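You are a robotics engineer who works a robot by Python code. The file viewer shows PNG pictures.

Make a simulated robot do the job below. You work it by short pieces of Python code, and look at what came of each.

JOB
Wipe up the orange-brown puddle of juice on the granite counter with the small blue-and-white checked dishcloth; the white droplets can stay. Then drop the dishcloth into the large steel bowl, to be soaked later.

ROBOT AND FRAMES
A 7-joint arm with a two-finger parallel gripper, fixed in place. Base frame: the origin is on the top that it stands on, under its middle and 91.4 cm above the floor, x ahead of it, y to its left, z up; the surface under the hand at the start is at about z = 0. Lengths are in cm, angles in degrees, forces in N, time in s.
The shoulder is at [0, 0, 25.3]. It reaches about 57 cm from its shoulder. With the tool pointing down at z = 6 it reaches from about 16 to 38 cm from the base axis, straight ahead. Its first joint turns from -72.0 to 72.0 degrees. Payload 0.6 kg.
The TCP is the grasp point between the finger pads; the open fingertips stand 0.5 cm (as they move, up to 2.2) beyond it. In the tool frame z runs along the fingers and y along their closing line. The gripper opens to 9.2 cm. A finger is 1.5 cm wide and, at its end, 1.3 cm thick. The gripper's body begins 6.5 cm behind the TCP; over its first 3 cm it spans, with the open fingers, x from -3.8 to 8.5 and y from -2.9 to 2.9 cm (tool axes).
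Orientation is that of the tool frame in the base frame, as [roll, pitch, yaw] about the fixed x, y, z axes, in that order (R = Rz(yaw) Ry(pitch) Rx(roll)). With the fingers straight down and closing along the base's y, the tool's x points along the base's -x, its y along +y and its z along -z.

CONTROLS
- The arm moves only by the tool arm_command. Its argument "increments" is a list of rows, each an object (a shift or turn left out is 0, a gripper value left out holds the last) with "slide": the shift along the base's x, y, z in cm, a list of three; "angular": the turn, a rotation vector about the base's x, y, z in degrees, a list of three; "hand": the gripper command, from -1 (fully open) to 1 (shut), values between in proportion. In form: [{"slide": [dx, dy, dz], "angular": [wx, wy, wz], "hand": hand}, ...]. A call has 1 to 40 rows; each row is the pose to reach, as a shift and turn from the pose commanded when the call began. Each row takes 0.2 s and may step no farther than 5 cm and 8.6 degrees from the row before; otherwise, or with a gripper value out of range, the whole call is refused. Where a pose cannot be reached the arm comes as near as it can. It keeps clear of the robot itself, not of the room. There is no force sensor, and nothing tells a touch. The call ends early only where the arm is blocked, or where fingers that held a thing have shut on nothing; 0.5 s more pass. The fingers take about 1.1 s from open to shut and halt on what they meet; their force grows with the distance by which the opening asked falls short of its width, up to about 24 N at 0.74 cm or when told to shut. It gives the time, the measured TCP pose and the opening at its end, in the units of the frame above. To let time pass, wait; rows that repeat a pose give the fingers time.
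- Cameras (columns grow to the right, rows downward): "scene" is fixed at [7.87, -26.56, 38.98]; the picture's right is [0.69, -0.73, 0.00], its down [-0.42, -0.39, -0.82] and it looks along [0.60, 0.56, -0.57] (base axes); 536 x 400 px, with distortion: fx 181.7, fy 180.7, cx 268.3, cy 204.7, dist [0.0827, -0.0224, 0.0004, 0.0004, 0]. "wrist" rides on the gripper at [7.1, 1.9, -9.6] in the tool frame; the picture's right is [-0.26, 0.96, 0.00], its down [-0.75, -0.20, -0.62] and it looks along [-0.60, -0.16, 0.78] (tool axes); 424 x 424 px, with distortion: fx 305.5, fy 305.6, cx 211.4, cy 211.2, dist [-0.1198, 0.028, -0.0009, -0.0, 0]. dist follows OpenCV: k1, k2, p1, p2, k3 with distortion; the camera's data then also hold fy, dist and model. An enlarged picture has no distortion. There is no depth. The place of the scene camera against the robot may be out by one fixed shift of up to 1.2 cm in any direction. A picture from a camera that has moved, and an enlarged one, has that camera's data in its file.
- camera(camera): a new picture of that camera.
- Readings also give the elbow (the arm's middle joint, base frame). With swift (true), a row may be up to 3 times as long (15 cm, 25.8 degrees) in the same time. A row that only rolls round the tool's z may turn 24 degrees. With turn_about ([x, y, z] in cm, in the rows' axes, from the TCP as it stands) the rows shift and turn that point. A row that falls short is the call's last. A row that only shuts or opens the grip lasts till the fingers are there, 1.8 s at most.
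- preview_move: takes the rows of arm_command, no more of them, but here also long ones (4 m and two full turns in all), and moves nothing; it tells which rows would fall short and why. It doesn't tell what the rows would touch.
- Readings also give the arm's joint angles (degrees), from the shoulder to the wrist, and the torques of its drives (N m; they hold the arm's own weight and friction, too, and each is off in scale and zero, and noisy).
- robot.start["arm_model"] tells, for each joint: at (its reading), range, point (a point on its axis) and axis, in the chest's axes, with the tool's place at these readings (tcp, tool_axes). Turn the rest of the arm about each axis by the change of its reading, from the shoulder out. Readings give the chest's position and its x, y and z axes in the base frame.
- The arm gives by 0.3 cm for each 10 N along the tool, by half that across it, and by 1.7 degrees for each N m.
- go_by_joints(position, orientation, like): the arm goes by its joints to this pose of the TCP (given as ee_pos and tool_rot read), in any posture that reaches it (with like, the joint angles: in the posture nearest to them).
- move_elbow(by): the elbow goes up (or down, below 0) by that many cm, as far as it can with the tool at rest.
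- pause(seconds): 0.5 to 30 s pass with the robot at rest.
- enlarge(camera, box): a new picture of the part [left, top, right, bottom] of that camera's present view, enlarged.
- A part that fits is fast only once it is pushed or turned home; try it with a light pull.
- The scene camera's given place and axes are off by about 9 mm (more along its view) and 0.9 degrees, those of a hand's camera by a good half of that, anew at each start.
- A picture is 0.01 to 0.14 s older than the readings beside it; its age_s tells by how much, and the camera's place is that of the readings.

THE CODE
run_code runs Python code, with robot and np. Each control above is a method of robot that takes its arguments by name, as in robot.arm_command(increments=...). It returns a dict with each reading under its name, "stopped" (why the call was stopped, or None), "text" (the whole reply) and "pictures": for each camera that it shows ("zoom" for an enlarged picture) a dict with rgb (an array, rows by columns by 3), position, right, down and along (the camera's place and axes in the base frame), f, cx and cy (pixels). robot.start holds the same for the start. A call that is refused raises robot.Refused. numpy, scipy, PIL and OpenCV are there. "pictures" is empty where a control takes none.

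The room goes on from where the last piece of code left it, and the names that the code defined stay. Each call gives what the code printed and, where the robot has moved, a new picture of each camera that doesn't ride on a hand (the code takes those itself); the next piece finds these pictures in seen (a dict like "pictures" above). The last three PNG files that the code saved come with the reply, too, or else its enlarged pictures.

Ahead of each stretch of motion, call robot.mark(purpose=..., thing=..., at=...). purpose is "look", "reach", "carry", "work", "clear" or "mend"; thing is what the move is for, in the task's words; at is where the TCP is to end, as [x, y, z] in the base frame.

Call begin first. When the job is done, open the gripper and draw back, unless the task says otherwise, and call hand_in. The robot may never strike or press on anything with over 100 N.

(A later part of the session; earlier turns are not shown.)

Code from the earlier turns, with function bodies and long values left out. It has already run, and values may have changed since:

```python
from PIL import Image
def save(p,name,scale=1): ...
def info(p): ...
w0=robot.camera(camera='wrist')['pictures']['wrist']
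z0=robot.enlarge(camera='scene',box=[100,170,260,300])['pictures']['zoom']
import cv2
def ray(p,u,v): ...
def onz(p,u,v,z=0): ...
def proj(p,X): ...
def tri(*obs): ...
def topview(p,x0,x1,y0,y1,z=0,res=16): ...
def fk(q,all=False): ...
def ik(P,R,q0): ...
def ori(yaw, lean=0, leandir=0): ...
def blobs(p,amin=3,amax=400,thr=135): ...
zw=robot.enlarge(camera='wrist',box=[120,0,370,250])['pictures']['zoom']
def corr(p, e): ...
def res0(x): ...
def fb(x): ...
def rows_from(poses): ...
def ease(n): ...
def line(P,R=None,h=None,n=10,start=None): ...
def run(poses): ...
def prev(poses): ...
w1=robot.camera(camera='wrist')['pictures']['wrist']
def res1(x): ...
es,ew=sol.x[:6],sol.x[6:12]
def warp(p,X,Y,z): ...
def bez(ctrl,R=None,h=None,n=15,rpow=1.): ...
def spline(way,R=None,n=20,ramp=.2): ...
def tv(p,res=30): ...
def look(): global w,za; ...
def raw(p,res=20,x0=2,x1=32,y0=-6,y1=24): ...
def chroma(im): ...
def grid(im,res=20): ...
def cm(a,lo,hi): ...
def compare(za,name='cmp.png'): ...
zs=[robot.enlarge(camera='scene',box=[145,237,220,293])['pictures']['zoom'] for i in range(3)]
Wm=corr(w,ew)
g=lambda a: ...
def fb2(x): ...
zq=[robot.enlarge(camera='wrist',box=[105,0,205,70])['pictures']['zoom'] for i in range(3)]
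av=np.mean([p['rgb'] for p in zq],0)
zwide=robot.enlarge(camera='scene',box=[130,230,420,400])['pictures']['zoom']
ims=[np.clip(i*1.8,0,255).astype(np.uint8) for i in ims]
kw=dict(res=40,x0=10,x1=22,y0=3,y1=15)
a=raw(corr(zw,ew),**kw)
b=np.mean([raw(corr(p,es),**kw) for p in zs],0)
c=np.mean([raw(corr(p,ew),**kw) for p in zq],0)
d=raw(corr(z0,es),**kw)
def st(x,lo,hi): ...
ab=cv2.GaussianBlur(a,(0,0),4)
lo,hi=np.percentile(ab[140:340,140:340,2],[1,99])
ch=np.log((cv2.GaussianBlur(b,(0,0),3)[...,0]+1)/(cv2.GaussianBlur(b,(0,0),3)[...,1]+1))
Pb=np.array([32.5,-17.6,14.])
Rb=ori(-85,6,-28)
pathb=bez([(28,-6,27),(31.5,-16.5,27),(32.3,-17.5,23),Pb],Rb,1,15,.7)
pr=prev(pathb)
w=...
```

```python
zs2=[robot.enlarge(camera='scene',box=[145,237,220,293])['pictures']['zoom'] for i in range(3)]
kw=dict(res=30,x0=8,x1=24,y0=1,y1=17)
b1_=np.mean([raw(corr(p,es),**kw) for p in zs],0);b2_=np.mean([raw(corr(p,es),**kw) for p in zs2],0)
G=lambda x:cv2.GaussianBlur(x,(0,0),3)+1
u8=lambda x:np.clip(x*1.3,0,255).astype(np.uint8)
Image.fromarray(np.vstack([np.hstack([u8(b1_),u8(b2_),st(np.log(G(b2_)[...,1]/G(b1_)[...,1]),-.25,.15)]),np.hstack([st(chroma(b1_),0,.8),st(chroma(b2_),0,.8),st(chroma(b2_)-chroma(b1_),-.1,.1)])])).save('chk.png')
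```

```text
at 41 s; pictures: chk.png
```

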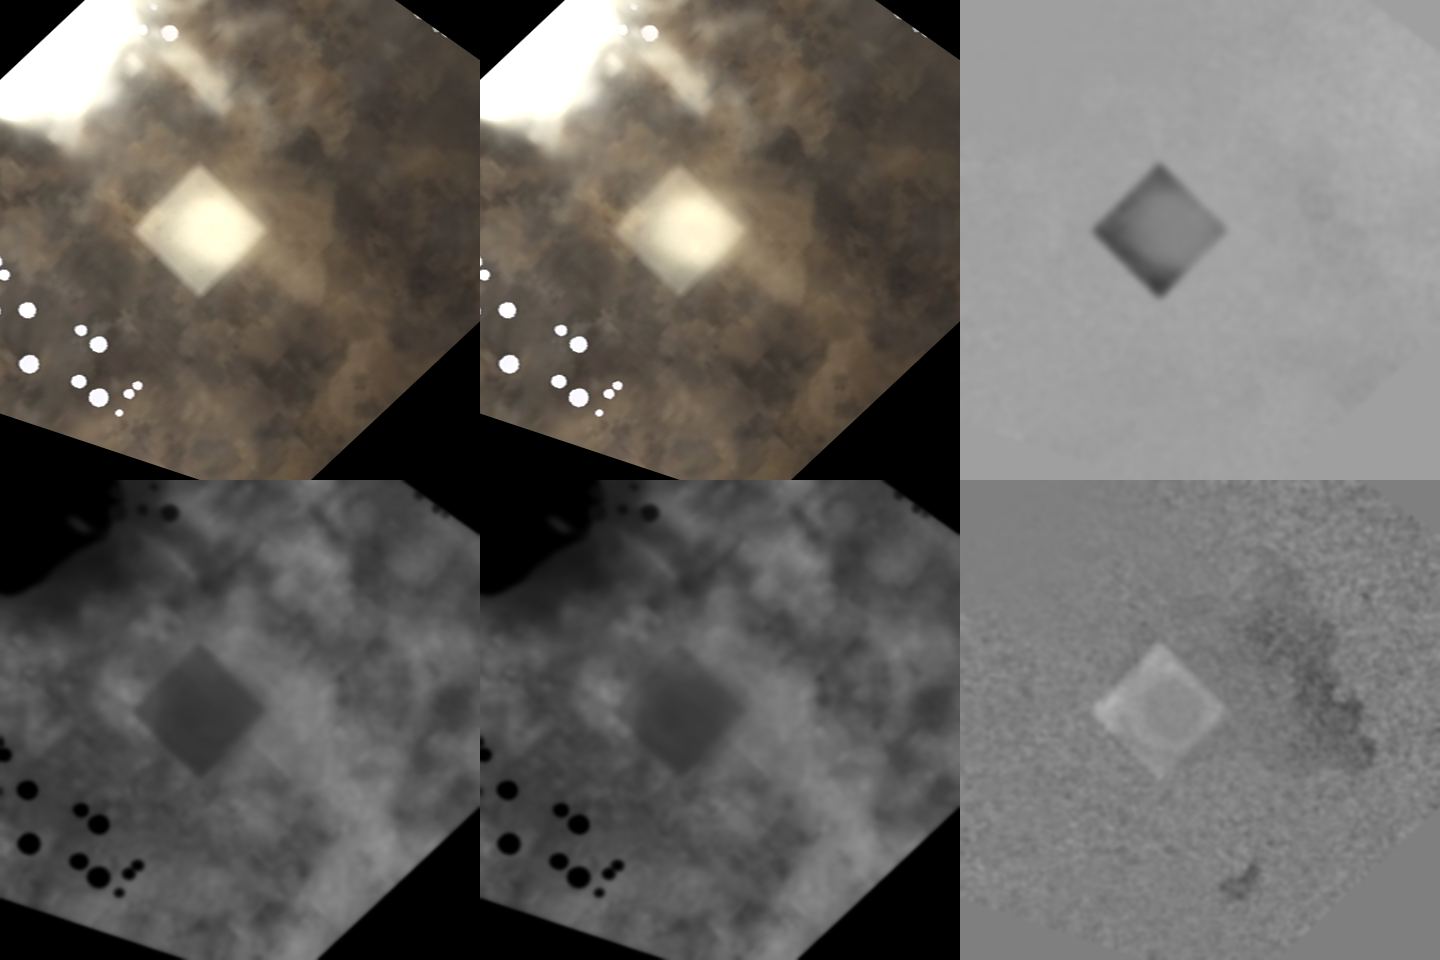

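```python
Pe=np.array([25,-9,30.]);Re=ori(-85)
up=bez([(32,-17.3,24),Pe],Re,-1,10,1.5)
path=[(Pb,Rb,-1)]+up
pr=prev(path)
if 'every row is in reach' in pr['text']:
    robot.mark(purpose='clear',thing='dishcloth in the large steel bowl',at=[float(v) for v in Pe])
    r=run(path)
    w=robot.camera(camera='wrist')['pictures']['wrist'];save(w,'w.png',2)
    zh=robot.enlarge(camera='scene',box=[230,180,430,345])['pictures']['zoom']; save(zh,'zh.png',2)
    za=robot.enlarge(camera='scene',box=[100,170,260,300])['pictures']['zoom']; save(za,'za.png',2)
```

```text
every row is in reach
time_s: 45.0
ee_pos: [25.05, -9.0, 29.88]
tool_rot: [180.0, 0.0, 95.0]
finger_gap: 9.18
joint angles: [9.2, 20.3, -11.4, 58.7, 19.4, 102.0, 46.1]
joint torques: [-0.26, -3.55, -0.43, -1.23, 0.01, 0.11, -0.01]
elbow: [8.4, -1.84, 42.37]
joints allow a turn about the tool's z of: [160.0, -290.0]
chest position: [-0.02, -0.06, 25.36]
chest axes: [[1.0, 0.0, 0.0], [0.0, 1.0, 0.0], [0.0, 0.0, 1.0]]
cmd [25. -9. 30.]
at 45 s; pictures: scene, w.png, zh.png, za.png
```

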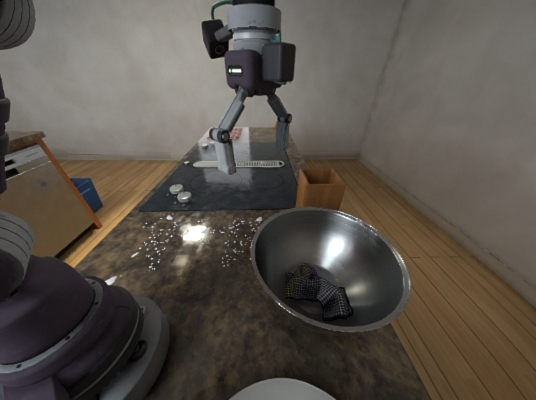

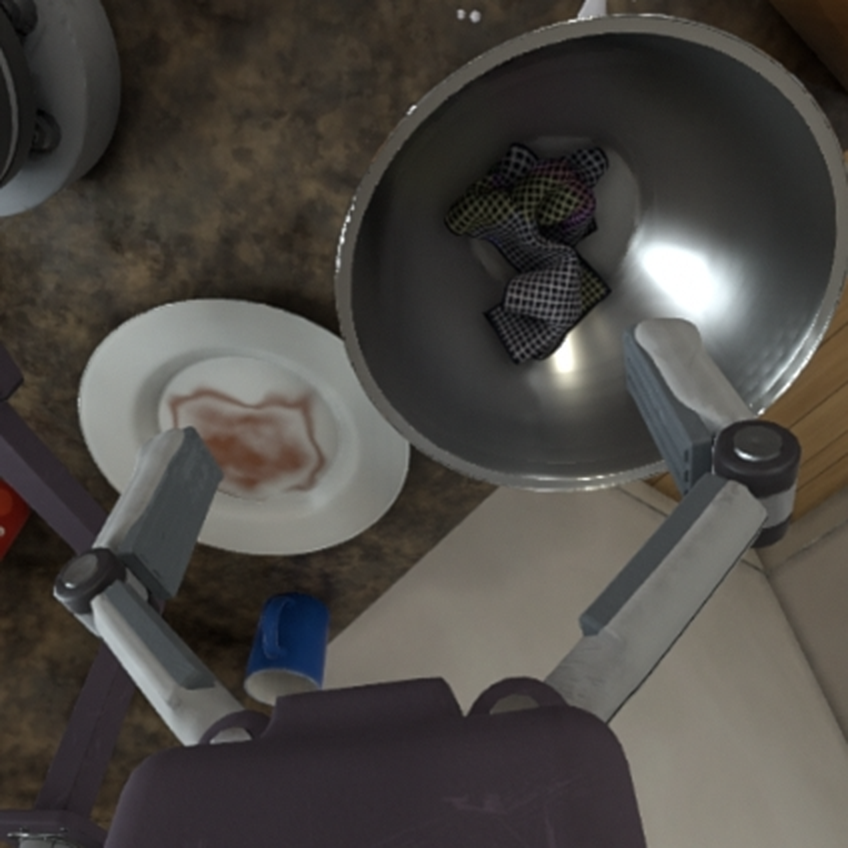

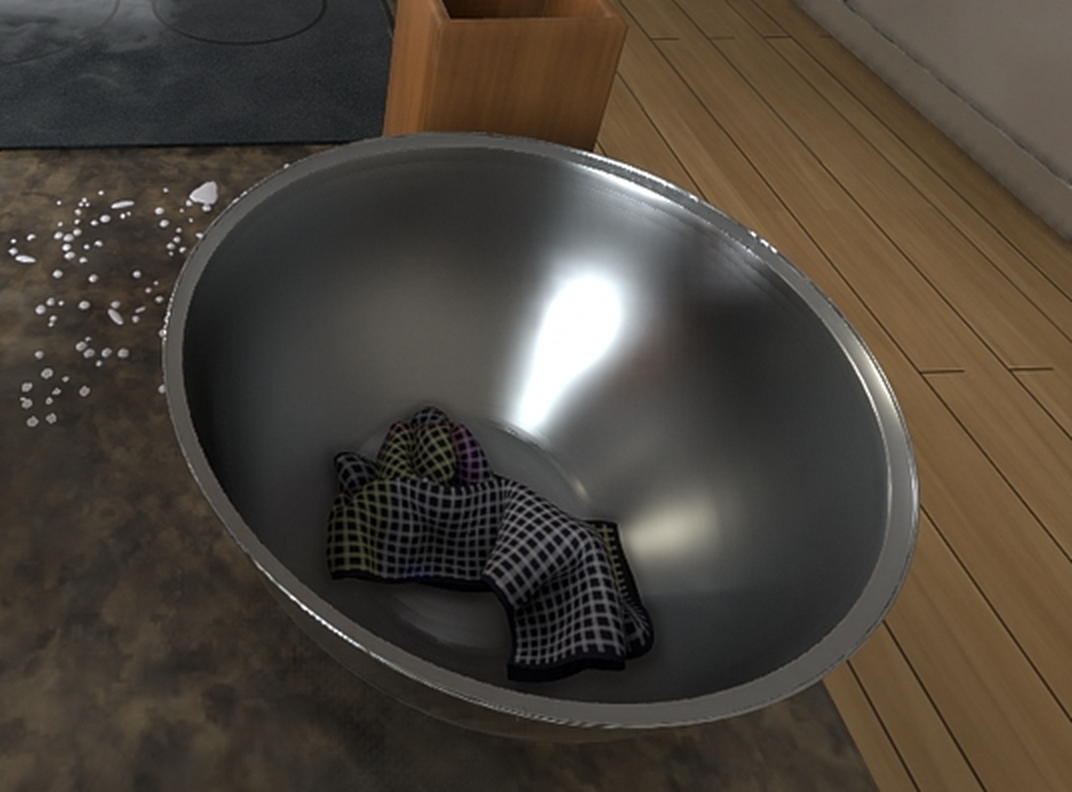

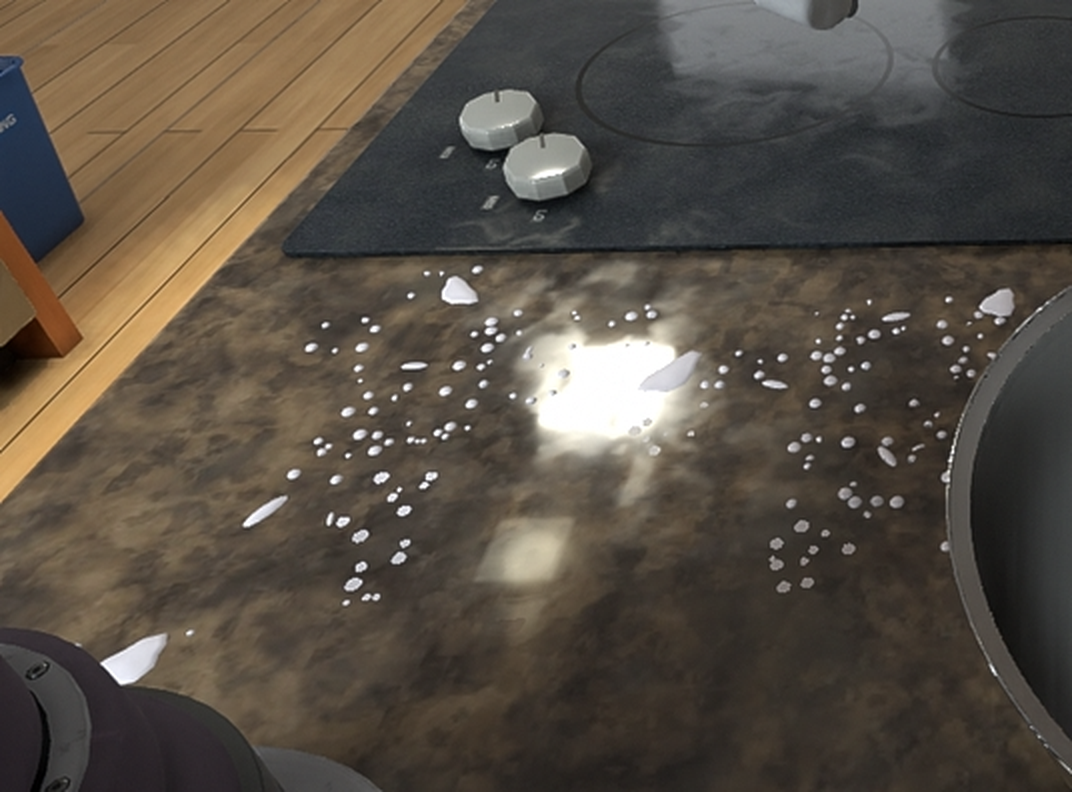

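```python
zs3=[robot.enlarge(camera='scene',box=[145,237,220,293])['pictures']['zoom'] for i in range(3)]
b3_=np.mean([raw(corr(p,es),**kw) for p in zs3],0)
for b in (b1_,b2_,b3_): print(b[230,130:290:10,1].round())
Image.fromarray(np.vstack([np.hstack([u8(b2_),u8(b3_),st(np.log(G(b3_)[...,1]/G(b2_)[...,1]),-.25,.15)]),np.hstack([st(chroma(b2_),0,.8),st(chroma(b3_),0,.8),st(chroma(b3_)-chroma(b2_),-.1,.1)])])).save('chk.png')
```

```text
[ 89. 143. 153. 148. 163. 181. 193. 198. 197. 198. 198. 193. 175. 154.
 102.  88.]
[ 87. 125. 136. 132. 151. 170. 183. 189. 188. 189. 189. 183. 167. 145.
 102.  89.]
[ 88. 125. 136. 133. 152. 170. 182. 188. 189. 190. 190. 183. 166. 144.
 102.  88.]
at 45 s; pictures: chk.png
```

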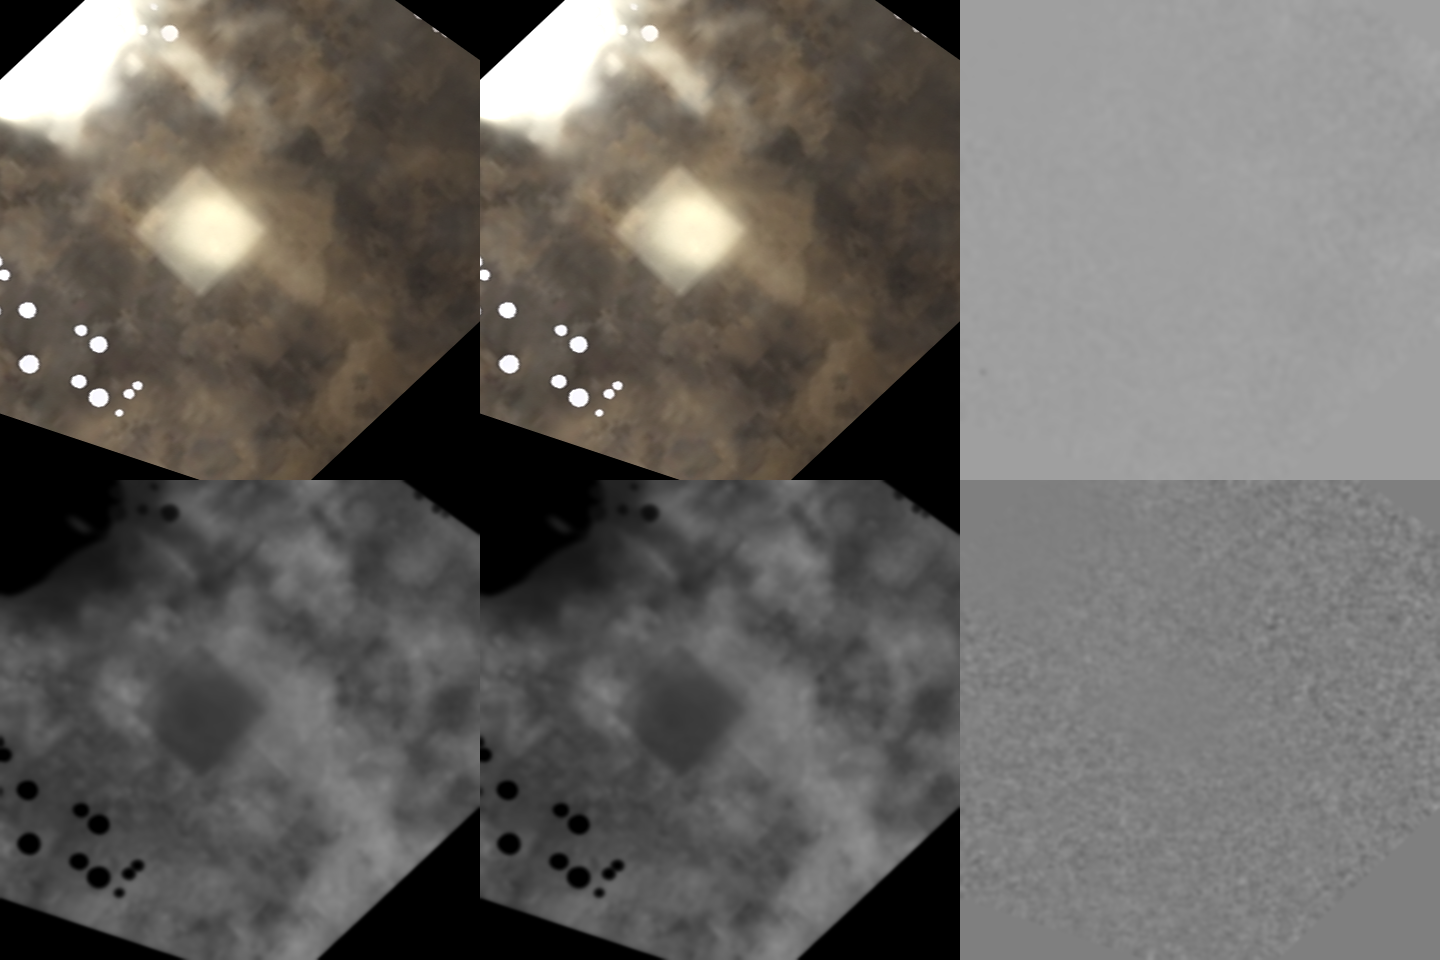

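```python
r=robot.pause(seconds=15)
zs4=[robot.enlarge(camera='scene',box=[145,237,220,293])['pictures']['zoom'] for i in range(3)]
b4_=np.mean([raw(corr(p,es),**kw) for p in zs4],0)
for b in (b1_,b3_,b4_): print(b[230,130:290:10,1].round())
Image.fromarray(np.vstack([np.hstack([u8(b3_),u8(b4_),st(np.log(G(b4_)[...,1]/G(b3_)[...,1]),-.25,.15)]),np.hstack([st(chroma(b3_),0,.8),st(chroma(b4_),0,.8),st(chroma(b4_)-chroma(b3_),-.1,.1)])])).save('chk.png')
```

```text
[ 89. 143. 153. 148. 163. 181. 193. 198. 197. 198. 198. 193. 175. 154.
 102.  88.]
[ 88. 125. 136. 133. 152. 170. 182. 188. 189. 190. 190. 183. 166. 144.
 102.  88.]
[ 86.  94. 108. 108. 128. 153. 168. 175. 175. 177. 177. 171. 151. 127.
 102.  88.]
at 60 s; pictures: scene, chk.png
```

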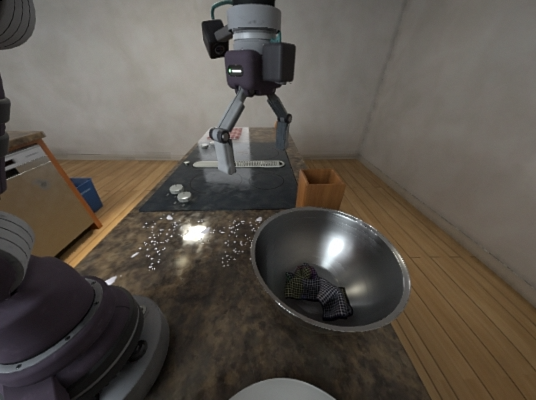

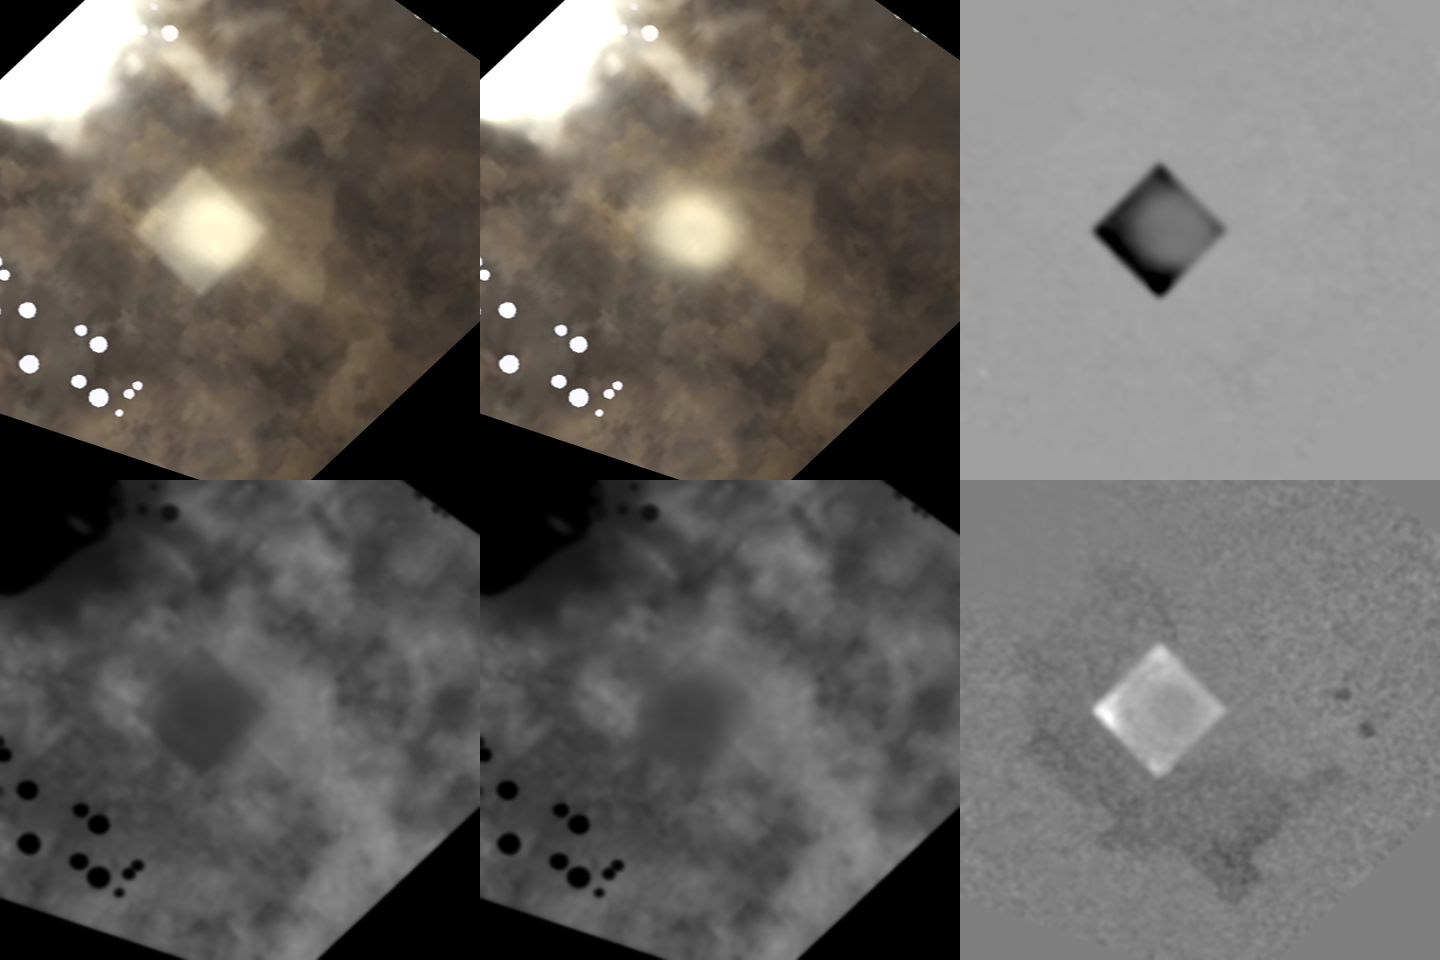

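Request:
hand_in()

```text
Handed in.
```

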